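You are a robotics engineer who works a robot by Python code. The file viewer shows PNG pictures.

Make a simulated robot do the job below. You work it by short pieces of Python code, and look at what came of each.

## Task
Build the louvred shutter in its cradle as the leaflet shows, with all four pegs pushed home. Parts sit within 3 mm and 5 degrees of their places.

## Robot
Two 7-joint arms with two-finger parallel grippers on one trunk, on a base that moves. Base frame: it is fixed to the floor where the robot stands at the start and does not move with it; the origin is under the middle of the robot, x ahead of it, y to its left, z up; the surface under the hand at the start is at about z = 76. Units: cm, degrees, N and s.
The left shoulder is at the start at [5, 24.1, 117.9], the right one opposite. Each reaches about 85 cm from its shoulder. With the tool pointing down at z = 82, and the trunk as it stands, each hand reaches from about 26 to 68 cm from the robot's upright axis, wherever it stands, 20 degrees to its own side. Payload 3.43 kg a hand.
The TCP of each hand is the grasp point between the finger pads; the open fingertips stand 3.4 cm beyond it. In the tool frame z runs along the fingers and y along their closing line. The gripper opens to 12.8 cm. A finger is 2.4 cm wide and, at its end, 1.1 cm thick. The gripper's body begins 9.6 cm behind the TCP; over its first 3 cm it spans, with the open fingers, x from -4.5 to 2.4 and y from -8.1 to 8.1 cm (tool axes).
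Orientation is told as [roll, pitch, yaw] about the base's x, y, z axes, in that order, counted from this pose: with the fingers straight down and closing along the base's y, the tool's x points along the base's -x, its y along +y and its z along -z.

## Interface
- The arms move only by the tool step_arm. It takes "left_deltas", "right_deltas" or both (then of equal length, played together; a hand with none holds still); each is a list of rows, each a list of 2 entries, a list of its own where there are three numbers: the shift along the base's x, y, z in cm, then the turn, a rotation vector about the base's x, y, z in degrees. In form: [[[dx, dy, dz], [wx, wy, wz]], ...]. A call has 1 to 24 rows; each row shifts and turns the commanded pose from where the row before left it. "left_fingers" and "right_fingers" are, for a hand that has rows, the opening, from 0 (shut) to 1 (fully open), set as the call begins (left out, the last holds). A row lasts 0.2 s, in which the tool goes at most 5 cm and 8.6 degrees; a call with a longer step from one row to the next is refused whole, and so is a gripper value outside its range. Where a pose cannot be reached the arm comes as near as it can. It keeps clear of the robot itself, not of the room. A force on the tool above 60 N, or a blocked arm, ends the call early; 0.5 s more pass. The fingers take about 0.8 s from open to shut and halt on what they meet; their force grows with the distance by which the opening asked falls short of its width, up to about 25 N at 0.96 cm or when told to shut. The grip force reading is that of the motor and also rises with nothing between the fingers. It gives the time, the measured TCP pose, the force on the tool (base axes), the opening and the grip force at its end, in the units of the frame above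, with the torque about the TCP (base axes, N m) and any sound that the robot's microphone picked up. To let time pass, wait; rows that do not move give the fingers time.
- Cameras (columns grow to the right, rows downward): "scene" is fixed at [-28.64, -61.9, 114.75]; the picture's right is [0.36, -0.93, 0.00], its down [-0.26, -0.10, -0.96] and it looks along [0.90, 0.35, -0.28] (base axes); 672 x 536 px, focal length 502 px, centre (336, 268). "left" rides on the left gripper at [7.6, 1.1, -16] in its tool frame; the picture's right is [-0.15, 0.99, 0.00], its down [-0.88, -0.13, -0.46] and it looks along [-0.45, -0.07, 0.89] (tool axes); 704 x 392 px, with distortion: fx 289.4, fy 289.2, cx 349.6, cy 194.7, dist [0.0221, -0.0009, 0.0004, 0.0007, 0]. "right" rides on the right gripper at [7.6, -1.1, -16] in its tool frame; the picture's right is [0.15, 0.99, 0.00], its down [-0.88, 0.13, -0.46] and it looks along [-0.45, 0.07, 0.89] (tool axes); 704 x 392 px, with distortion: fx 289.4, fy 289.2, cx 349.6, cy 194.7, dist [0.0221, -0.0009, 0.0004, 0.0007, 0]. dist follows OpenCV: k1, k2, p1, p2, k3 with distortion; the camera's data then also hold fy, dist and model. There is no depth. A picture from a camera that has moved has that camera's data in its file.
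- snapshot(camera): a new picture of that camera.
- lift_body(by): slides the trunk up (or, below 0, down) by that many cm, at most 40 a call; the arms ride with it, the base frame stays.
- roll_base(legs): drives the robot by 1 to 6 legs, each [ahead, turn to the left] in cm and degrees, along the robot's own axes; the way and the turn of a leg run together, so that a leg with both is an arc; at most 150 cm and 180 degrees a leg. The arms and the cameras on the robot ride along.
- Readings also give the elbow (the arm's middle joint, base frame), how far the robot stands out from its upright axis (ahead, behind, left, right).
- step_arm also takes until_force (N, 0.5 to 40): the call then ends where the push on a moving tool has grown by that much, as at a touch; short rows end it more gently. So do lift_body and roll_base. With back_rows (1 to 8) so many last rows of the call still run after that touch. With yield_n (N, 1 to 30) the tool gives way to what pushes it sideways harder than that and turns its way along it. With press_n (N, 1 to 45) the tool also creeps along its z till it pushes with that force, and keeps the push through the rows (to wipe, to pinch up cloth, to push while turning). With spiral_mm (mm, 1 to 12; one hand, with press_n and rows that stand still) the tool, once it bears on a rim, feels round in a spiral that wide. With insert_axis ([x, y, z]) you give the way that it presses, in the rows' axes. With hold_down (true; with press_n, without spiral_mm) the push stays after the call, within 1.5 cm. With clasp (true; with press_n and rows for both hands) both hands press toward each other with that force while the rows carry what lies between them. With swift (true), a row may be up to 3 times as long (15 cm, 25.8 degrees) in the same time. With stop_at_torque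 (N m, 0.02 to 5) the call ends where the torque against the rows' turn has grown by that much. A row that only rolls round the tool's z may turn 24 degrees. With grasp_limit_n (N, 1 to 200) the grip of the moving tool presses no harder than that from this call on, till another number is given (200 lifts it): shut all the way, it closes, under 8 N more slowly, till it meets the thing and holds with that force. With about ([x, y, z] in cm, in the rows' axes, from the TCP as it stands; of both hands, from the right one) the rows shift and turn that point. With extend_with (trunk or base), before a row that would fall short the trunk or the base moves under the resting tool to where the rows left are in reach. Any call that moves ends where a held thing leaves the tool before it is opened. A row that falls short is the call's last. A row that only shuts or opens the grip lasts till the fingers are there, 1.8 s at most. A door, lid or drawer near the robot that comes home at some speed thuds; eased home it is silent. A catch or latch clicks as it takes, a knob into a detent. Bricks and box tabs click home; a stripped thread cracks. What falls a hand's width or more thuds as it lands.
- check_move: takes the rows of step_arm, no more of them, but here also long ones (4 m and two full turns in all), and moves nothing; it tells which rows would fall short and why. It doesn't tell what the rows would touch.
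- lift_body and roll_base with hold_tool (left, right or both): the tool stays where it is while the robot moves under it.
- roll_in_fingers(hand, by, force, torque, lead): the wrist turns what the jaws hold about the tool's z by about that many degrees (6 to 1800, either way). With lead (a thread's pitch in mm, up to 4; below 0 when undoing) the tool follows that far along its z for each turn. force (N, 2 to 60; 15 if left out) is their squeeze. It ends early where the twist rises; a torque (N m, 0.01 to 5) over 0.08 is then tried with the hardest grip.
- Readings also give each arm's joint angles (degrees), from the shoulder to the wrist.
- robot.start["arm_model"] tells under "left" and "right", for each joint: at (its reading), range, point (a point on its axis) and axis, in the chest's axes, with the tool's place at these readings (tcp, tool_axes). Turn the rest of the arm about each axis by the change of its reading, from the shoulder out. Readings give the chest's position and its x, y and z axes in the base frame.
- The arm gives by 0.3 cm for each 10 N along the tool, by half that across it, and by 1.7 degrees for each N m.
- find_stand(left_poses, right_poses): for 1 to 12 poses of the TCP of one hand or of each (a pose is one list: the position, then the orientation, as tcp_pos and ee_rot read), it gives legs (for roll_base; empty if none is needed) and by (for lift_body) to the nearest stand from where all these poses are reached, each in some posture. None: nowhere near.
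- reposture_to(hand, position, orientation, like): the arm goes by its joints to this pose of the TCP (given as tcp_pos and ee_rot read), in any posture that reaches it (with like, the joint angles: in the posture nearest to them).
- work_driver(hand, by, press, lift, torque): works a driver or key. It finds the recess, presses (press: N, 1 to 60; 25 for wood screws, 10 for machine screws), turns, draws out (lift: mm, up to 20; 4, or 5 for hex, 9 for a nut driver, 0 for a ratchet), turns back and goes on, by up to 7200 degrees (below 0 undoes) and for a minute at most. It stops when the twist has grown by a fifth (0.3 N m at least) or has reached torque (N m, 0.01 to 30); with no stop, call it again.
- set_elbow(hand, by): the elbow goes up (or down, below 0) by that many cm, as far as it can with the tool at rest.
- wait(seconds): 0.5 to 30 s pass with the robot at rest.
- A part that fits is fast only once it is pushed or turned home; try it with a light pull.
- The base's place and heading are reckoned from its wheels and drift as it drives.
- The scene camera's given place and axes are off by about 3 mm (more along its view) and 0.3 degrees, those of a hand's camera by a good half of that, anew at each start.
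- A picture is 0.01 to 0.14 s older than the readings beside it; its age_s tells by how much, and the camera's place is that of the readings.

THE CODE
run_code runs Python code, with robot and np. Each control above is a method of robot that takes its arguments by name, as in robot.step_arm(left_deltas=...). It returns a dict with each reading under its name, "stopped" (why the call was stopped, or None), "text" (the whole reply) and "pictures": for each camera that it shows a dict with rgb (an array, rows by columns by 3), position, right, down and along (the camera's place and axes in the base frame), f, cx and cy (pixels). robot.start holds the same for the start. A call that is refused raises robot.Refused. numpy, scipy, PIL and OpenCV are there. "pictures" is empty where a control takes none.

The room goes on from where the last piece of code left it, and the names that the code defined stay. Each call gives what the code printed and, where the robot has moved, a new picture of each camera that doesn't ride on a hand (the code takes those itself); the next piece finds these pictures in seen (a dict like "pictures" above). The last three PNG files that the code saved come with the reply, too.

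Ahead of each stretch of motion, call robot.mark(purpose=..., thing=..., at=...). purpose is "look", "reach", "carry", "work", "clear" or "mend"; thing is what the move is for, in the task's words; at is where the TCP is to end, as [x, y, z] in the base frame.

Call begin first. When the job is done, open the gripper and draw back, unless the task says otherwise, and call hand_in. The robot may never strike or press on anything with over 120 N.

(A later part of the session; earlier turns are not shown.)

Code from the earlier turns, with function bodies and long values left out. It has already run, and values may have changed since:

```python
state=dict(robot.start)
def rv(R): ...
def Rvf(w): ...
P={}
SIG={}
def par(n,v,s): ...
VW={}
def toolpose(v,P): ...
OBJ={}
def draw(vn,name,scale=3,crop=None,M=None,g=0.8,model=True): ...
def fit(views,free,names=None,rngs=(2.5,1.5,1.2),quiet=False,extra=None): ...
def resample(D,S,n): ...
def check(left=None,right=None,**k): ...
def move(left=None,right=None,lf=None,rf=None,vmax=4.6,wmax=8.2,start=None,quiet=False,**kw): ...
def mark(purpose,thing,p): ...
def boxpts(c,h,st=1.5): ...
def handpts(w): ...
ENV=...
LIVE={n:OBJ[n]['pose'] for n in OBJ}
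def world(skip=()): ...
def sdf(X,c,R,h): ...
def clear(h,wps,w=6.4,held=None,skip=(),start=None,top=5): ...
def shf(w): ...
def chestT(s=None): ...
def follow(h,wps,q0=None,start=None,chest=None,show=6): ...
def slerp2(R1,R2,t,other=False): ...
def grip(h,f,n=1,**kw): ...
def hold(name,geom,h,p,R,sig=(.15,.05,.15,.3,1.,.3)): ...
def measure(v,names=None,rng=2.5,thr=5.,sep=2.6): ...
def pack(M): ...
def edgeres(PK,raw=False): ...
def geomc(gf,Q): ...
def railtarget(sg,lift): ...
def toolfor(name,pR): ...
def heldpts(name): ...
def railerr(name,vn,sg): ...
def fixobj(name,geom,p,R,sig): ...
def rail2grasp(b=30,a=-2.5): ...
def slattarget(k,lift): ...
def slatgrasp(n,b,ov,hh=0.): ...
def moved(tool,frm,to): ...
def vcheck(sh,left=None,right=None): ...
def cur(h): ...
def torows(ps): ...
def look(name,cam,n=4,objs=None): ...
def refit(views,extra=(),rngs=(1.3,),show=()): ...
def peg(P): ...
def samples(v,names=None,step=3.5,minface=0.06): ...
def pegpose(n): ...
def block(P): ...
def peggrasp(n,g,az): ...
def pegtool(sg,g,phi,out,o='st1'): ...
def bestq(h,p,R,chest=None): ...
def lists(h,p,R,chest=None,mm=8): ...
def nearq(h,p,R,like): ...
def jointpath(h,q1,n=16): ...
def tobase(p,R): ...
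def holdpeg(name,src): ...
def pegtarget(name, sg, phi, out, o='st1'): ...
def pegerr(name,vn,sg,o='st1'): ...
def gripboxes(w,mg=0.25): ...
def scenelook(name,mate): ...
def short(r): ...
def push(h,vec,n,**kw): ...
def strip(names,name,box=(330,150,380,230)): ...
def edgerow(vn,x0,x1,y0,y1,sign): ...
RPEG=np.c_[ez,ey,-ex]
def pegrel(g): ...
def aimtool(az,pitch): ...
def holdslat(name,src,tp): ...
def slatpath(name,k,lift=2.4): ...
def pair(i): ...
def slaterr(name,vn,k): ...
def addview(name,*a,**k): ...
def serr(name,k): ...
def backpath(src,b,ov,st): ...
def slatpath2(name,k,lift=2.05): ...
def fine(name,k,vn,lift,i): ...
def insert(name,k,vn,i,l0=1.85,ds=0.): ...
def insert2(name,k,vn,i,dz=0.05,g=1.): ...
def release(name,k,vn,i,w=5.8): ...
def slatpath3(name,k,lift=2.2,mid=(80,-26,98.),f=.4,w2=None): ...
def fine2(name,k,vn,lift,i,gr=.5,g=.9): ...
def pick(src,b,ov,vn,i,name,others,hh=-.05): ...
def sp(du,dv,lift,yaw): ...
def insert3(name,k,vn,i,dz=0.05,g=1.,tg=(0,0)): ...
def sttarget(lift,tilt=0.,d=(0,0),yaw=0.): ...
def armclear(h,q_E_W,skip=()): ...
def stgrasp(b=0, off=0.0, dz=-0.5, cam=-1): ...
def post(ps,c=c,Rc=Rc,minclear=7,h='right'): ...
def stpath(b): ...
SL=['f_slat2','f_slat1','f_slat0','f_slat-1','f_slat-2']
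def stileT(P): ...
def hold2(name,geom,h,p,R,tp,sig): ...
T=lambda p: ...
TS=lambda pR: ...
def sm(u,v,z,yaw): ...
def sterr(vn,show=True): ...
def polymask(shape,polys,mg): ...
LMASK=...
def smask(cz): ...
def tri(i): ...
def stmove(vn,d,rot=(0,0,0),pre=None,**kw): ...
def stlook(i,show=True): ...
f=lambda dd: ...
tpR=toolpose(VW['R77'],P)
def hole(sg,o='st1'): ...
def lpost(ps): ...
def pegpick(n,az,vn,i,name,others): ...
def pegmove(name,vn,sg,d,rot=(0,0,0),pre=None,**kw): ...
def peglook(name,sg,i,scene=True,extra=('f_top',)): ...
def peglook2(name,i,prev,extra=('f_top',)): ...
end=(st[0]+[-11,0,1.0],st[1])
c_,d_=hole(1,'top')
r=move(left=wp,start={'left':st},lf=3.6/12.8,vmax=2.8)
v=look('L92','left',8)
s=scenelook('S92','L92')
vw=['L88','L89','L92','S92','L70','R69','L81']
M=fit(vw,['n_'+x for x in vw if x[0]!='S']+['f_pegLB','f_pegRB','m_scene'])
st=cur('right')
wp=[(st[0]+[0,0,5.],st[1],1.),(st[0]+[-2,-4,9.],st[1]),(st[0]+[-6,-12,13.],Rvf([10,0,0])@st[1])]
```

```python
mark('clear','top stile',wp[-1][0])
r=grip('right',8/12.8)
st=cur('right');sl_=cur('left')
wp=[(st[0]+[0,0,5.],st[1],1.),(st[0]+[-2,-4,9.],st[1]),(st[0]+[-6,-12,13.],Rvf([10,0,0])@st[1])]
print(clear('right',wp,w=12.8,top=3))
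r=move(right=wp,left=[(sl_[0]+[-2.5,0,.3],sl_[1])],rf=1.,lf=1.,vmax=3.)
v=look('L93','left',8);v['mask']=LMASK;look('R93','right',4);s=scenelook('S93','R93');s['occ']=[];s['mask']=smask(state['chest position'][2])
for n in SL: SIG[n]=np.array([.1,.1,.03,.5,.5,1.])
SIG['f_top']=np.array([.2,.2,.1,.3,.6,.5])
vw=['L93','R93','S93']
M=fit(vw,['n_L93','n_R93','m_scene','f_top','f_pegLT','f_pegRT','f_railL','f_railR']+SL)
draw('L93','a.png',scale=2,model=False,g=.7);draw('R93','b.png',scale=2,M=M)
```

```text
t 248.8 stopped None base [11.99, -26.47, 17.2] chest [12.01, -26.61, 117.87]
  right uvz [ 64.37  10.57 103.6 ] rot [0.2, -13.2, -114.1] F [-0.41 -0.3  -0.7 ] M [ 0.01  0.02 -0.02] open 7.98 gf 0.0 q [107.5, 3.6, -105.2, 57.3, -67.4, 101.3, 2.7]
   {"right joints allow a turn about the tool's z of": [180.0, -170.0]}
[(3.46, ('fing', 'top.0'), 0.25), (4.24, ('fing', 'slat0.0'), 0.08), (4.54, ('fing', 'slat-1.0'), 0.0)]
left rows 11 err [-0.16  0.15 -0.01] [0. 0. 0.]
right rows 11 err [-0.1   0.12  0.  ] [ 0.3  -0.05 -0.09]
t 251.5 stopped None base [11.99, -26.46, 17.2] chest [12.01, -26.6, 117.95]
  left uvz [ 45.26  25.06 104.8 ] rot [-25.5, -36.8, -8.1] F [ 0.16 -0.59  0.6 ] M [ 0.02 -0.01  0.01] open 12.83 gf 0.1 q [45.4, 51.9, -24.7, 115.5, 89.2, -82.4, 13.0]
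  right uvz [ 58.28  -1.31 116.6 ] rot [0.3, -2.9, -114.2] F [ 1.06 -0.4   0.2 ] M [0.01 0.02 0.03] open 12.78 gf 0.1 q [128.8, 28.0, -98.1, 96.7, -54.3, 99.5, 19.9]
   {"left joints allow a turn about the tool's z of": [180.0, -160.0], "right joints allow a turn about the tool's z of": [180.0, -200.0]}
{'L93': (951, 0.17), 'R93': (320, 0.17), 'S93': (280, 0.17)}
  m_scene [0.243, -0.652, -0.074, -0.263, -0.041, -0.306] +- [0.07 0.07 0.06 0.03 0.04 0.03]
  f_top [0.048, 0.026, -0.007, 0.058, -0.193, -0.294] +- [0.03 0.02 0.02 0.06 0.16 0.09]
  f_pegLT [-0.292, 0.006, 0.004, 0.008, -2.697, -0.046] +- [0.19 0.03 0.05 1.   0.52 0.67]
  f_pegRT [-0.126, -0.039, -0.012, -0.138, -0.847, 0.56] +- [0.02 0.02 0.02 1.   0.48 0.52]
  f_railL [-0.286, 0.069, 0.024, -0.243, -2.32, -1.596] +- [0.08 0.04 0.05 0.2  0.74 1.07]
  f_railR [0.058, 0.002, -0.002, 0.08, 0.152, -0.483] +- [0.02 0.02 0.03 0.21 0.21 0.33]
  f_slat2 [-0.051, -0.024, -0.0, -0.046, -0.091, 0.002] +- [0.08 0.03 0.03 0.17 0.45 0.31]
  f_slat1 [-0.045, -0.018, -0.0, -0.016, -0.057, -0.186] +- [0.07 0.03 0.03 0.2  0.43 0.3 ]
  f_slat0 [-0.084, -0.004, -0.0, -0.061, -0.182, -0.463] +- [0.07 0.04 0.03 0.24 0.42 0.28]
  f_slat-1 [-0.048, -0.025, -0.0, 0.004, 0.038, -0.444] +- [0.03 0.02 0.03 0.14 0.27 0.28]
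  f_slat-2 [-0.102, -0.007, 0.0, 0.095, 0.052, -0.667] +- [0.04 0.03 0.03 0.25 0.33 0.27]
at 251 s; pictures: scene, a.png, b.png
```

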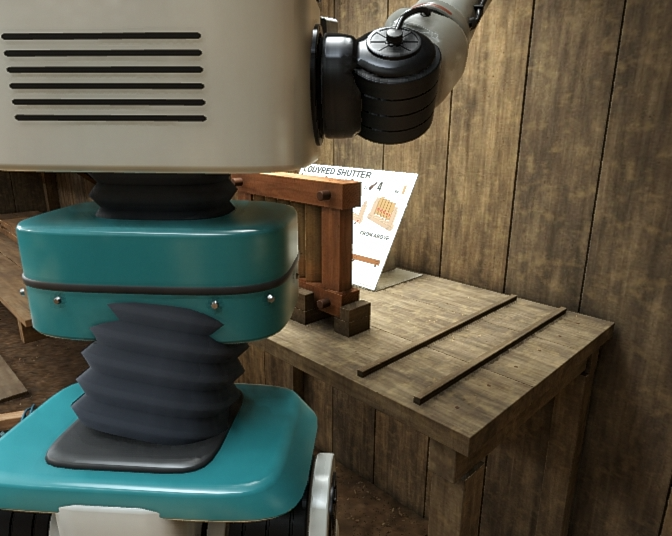

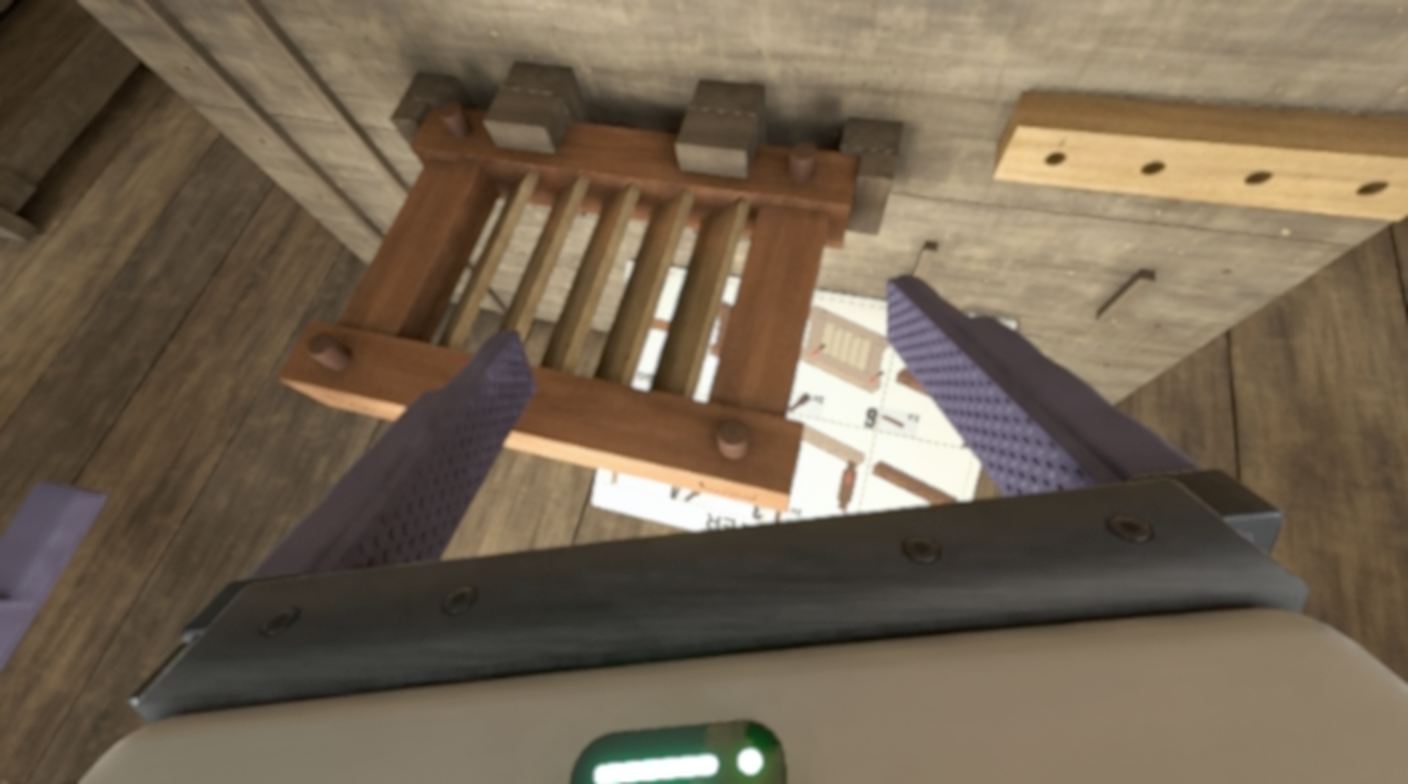

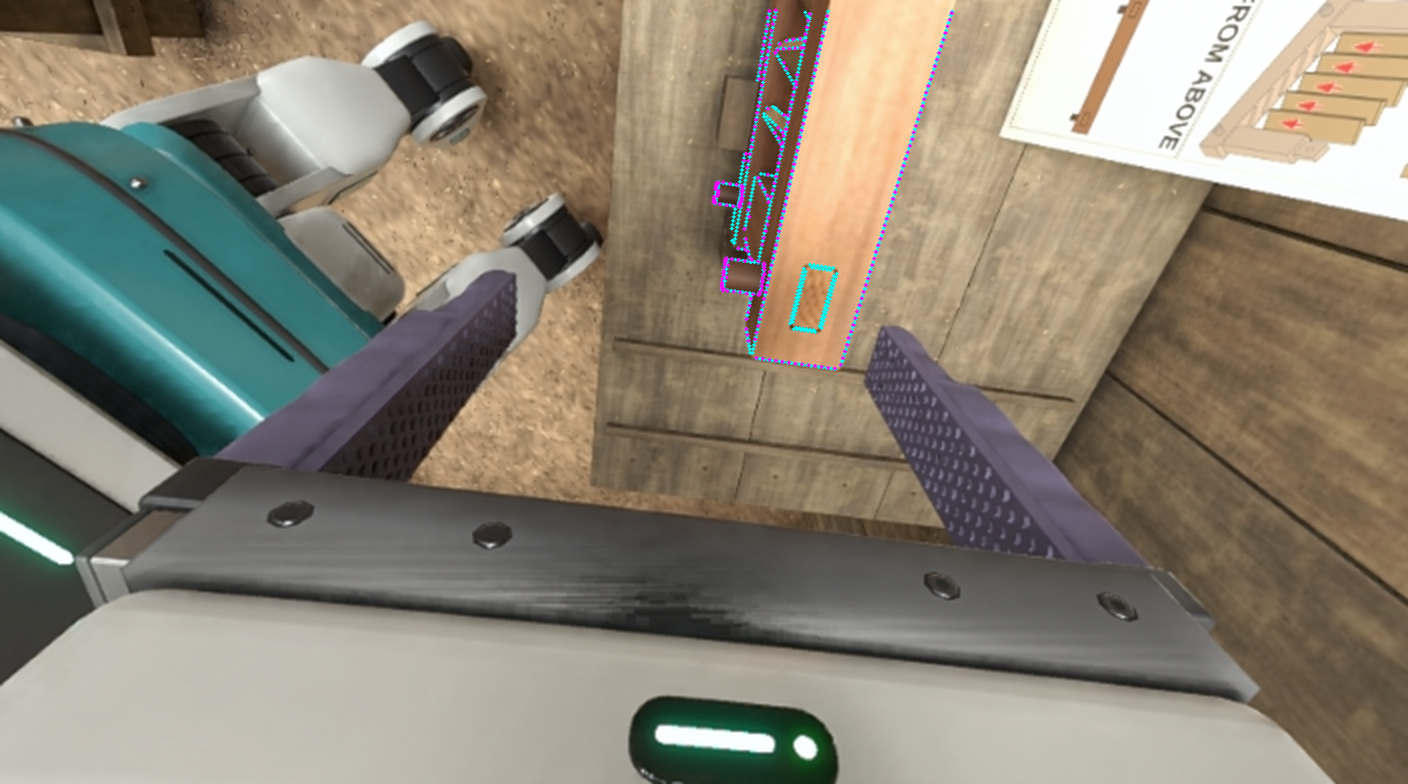

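```python
P['f_railL'][:]=[.01,.06,.0,0,0,-.4];SIG['f_railL']=np.array([.1,.1,.05,.3,.3,1.])
def attach(name,sg):
    par('a_'+name,[0,0,-.04],[.5,.05,.04])
    def posef(Q,v=None):
        p,R=OBJ['top']['pose'](Q);Rf=R@Rvf([0,0,180]);c_=p+R@np.array([Q['st_dim'][0]/2,-sg*Q['st_mort'][0]/2,-Q['st_dim'][2]+Q['st_hole'][0]+.04])
        return c_+Rf@Q['a_'+name],Rf@Rvf([0,-1.5,0])@RPEG
    OBJ[name]['pose']=posef;LIVE[name]=posef
attach('pegLT',1);attach('pegRT',-1)
for vw in(['L91'],['L92','S92'],['L93','R93','S93']):
    M=fit(vw,['n_'+x for x in vw if x[0]!='S']+['f_top','a_pegLT','a_pegRT'])
p,R=OBJ['top']['pose'](P);pt_,Rt=sttarget(0);print('top stile',p-pt_,rv(R@Rt.T))
M=fit(vw,['n_L93','n_R93','f_railL','f_railR']+SL,quiet=True)
for k in range(-2,3): print(k,serr('slat%d'%k,k))
print(P['f_railL'],P['f_railR'])
draw('L93','a.png',scale=8,crop=(320,180,420,260),M=M);draw('R93','b.png',scale=8,crop=(340,80,440,195),model=False,g=.7);draw('S93','c.png',scale=6,crop=(220,160,385,335),model=False)
```

```text
{'L91': (997, 0.21)}
  f_top [-0.117, 0.012, 0.057, 0.246, -0.889, 0.154] +- [0.04 0.03 0.02 0.05 0.16 0.13]
  a_pegLT [0.08, -0.031, -0.02] +- [0.09 0.03 0.03]
  a_pegRT [-0.003, -0.01, -0.022] +- [0.03 0.05 0.02]
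{'L92': (935, 0.17), 'S92': (277, 0.2)}
  f_top [-0.147, 0.033, 0.013, 0.107, -0.864, 0.222] +- [0.07 0.02 0.02 0.07 0.2  0.23]
  a_pegLT [0.021, -0.026, -0.022] +- [0.13 0.03 0.04]
  a_pegRT [0.013, -0.057, -0.044] +- [0.03 0.03 0.02]
{'L93': (965, 0.17), 'R93': (321, 0.17), 'S93': (281, 0.16)}
  f_top [0.039, 0.015, -0.003, 0.098, -0.286, -0.244] +- [0.02 0.01 0.01 0.05 0.15 0.09]
  a_pegLT [-0.225, -0.063, 0.003] +- [0.13 0.02 0.03]
  a_pegRT [-0.016, -0.101, -0.061] +- [0.01 0.02 0.02]
top stile [ 0.03 -0.    0.18] [-0.04  0.05 -0.22]
-2 {'bottom': array([-0.09, -0.07,  0.  ]), 'top': array([-0.05, -0.08, -0.  ]), 'rot': array([ 0.03,  0.1 , -0.67])}
-1 {'bottom': array([-0.02, -0.06,  0.  ]), 'top': array([-0.02, -0.05,  0.  ]), 'rot': array([-0.02, -0.  , -0.42])}
0 {'bottom': array([-0.03, -0.05,  0.  ]), 'top': array([-0.09, -0.08, -0.  ]), 'rot': array([ 0.09, -0.17, -0.45])}
1 {'bottom': array([-0.01, -0.04,  0.  ]), 'top': array([-0.03, -0.05, -0.  ]), 'rot': array([ 0.03, -0.05, -0.17])}
2 {'bottom': array([-0.  , -0.05,  0.  ]), 'top': array([-0.03, -0.06, -0.  ]), 'rot': array([ 0.03, -0.1 ,  0.01])}
[-0.11  0.06  0.05 -0.04 -0.23 -1.31] [ 0.06  0.   -0.    0.07  0.11 -0.49]
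at 251 s; pictures: a.png, b.png, c.png
```

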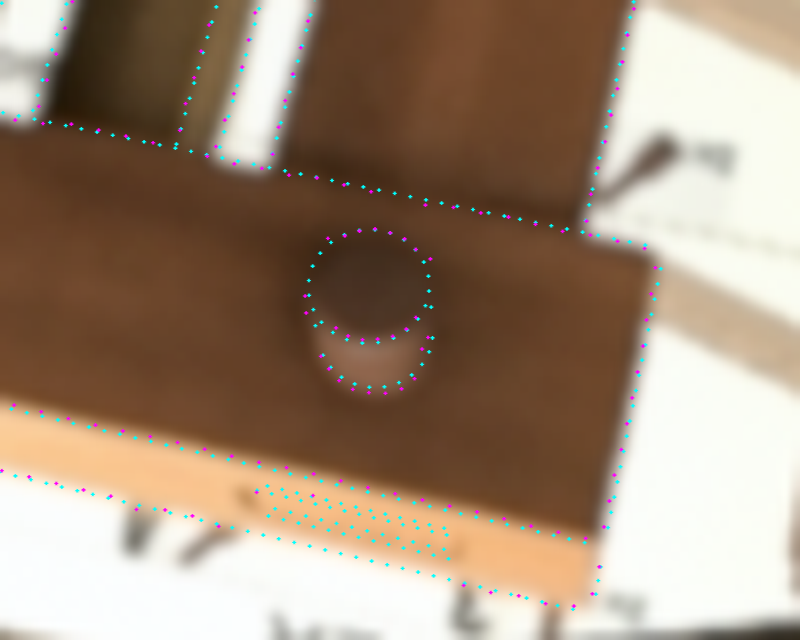

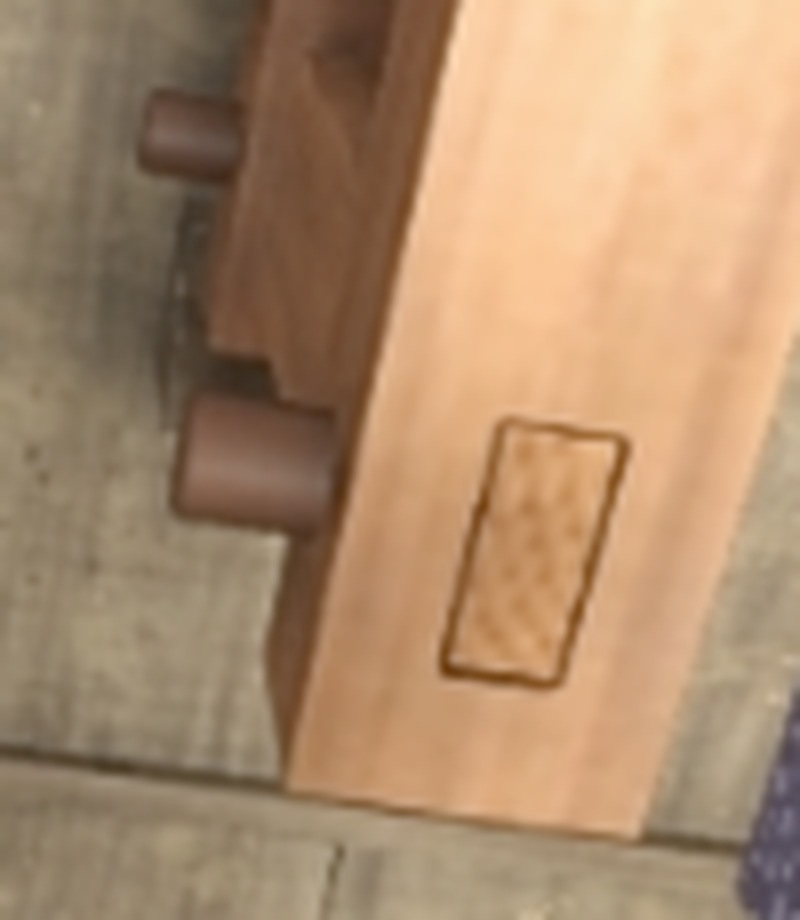

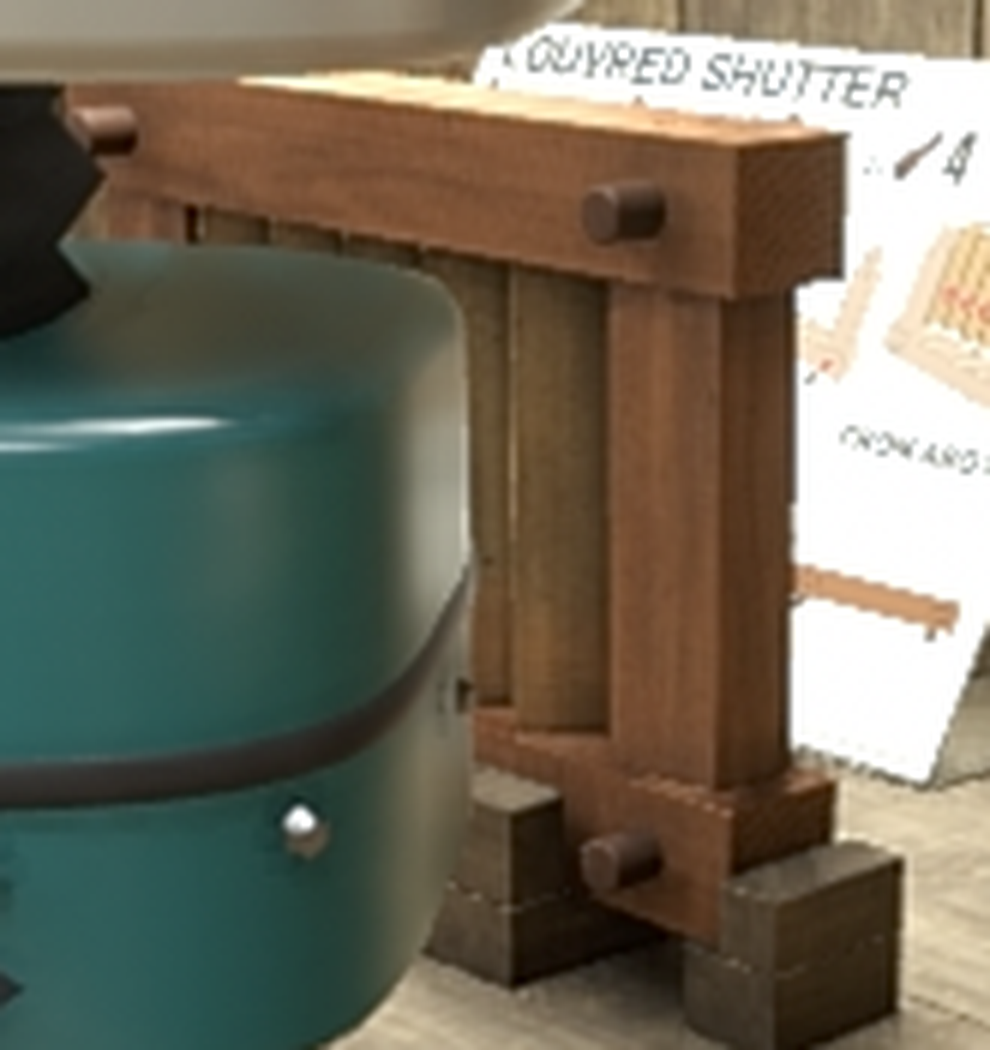

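```python
s=VW['S93'];m=s['mask'].copy();m[176:188,235:250]=False;s['mask']=m
P['a_pegLT'][:]=[0,-.03,-.03]
M=fit(['L93','R93','S93'],['n_L93','n_R93','m_scene','f_top','a_pegLT','a_pegRT'])
print([ (round(float(x[4][0]),1),round(float(x[4][1]),1)) for x in M if x[0]=='S93' and x[1]=='pegLT'])
P['a_pegLT'][0]=0
draw('S93','c.png',scale=24,crop=(226,170,258,194),M=M)
draw('S85','b.png',scale=24,crop=(226,170,258,194),model=False)
```

```text
{'L93': (957, 0.17), 'R93': (322, 0.17), 'S93': (298, 0.15)}
  m_scene [0.249, -0.655, -0.074, -0.265, -0.044, -0.308] +- [0.07 0.07 0.06 0.03 0.04 0.03]
  f_top [0.045, 0.015, -0.007, 0.092, -0.303, -0.252] +- [0.02 0.01 0.02 0.05 0.15 0.09]
  a_pegLT [-0.127, -0.077, -0.02] +- [0.06 0.02 0.02]
  a_pegRT [-0.016, -0.1, -0.06] +- [0.01 0.02 0.02]
[(236.0, 178.0), (237.7, 186.0), (235.2, 184.7), (235.2, 183.7), (234.9, 182.7), (240.2, 177.8), (241.8, 185.4), (242.2, 185.0), (242.6, 184.5), (242.9, 183.6), (243.0, 182.7), (242.9, 181.7), (243.2, 180.5), (242.6, 179.7), (242.1, 178.9), (241.5, 178.2), (240.9, 177.9)]
at 251 s; pictures: c.png, b.png
```

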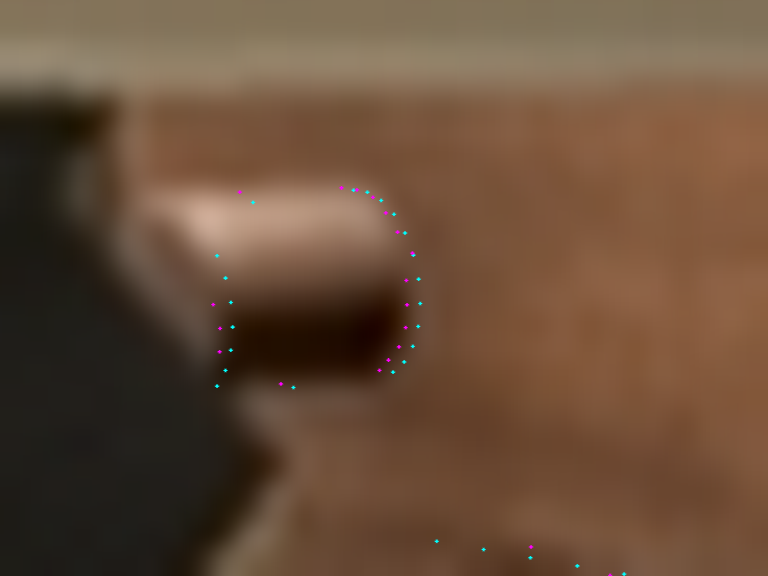

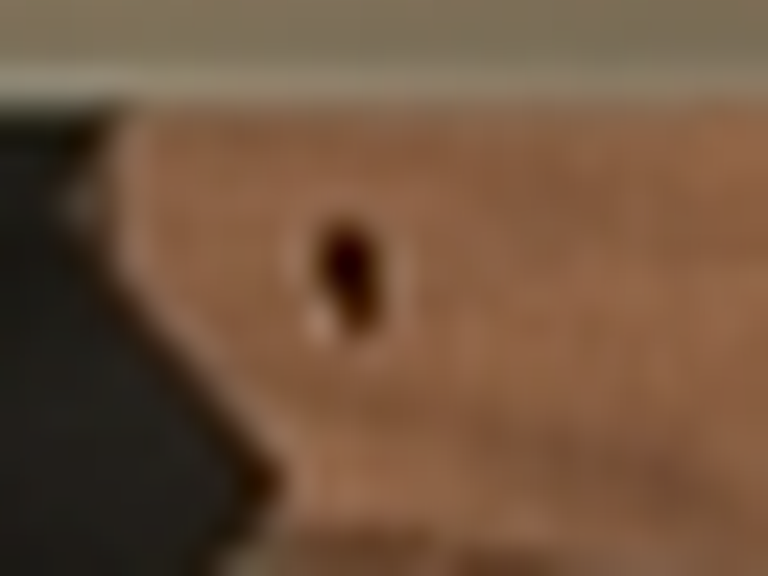

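Request:
hand_in()

```text
Handed in.
```

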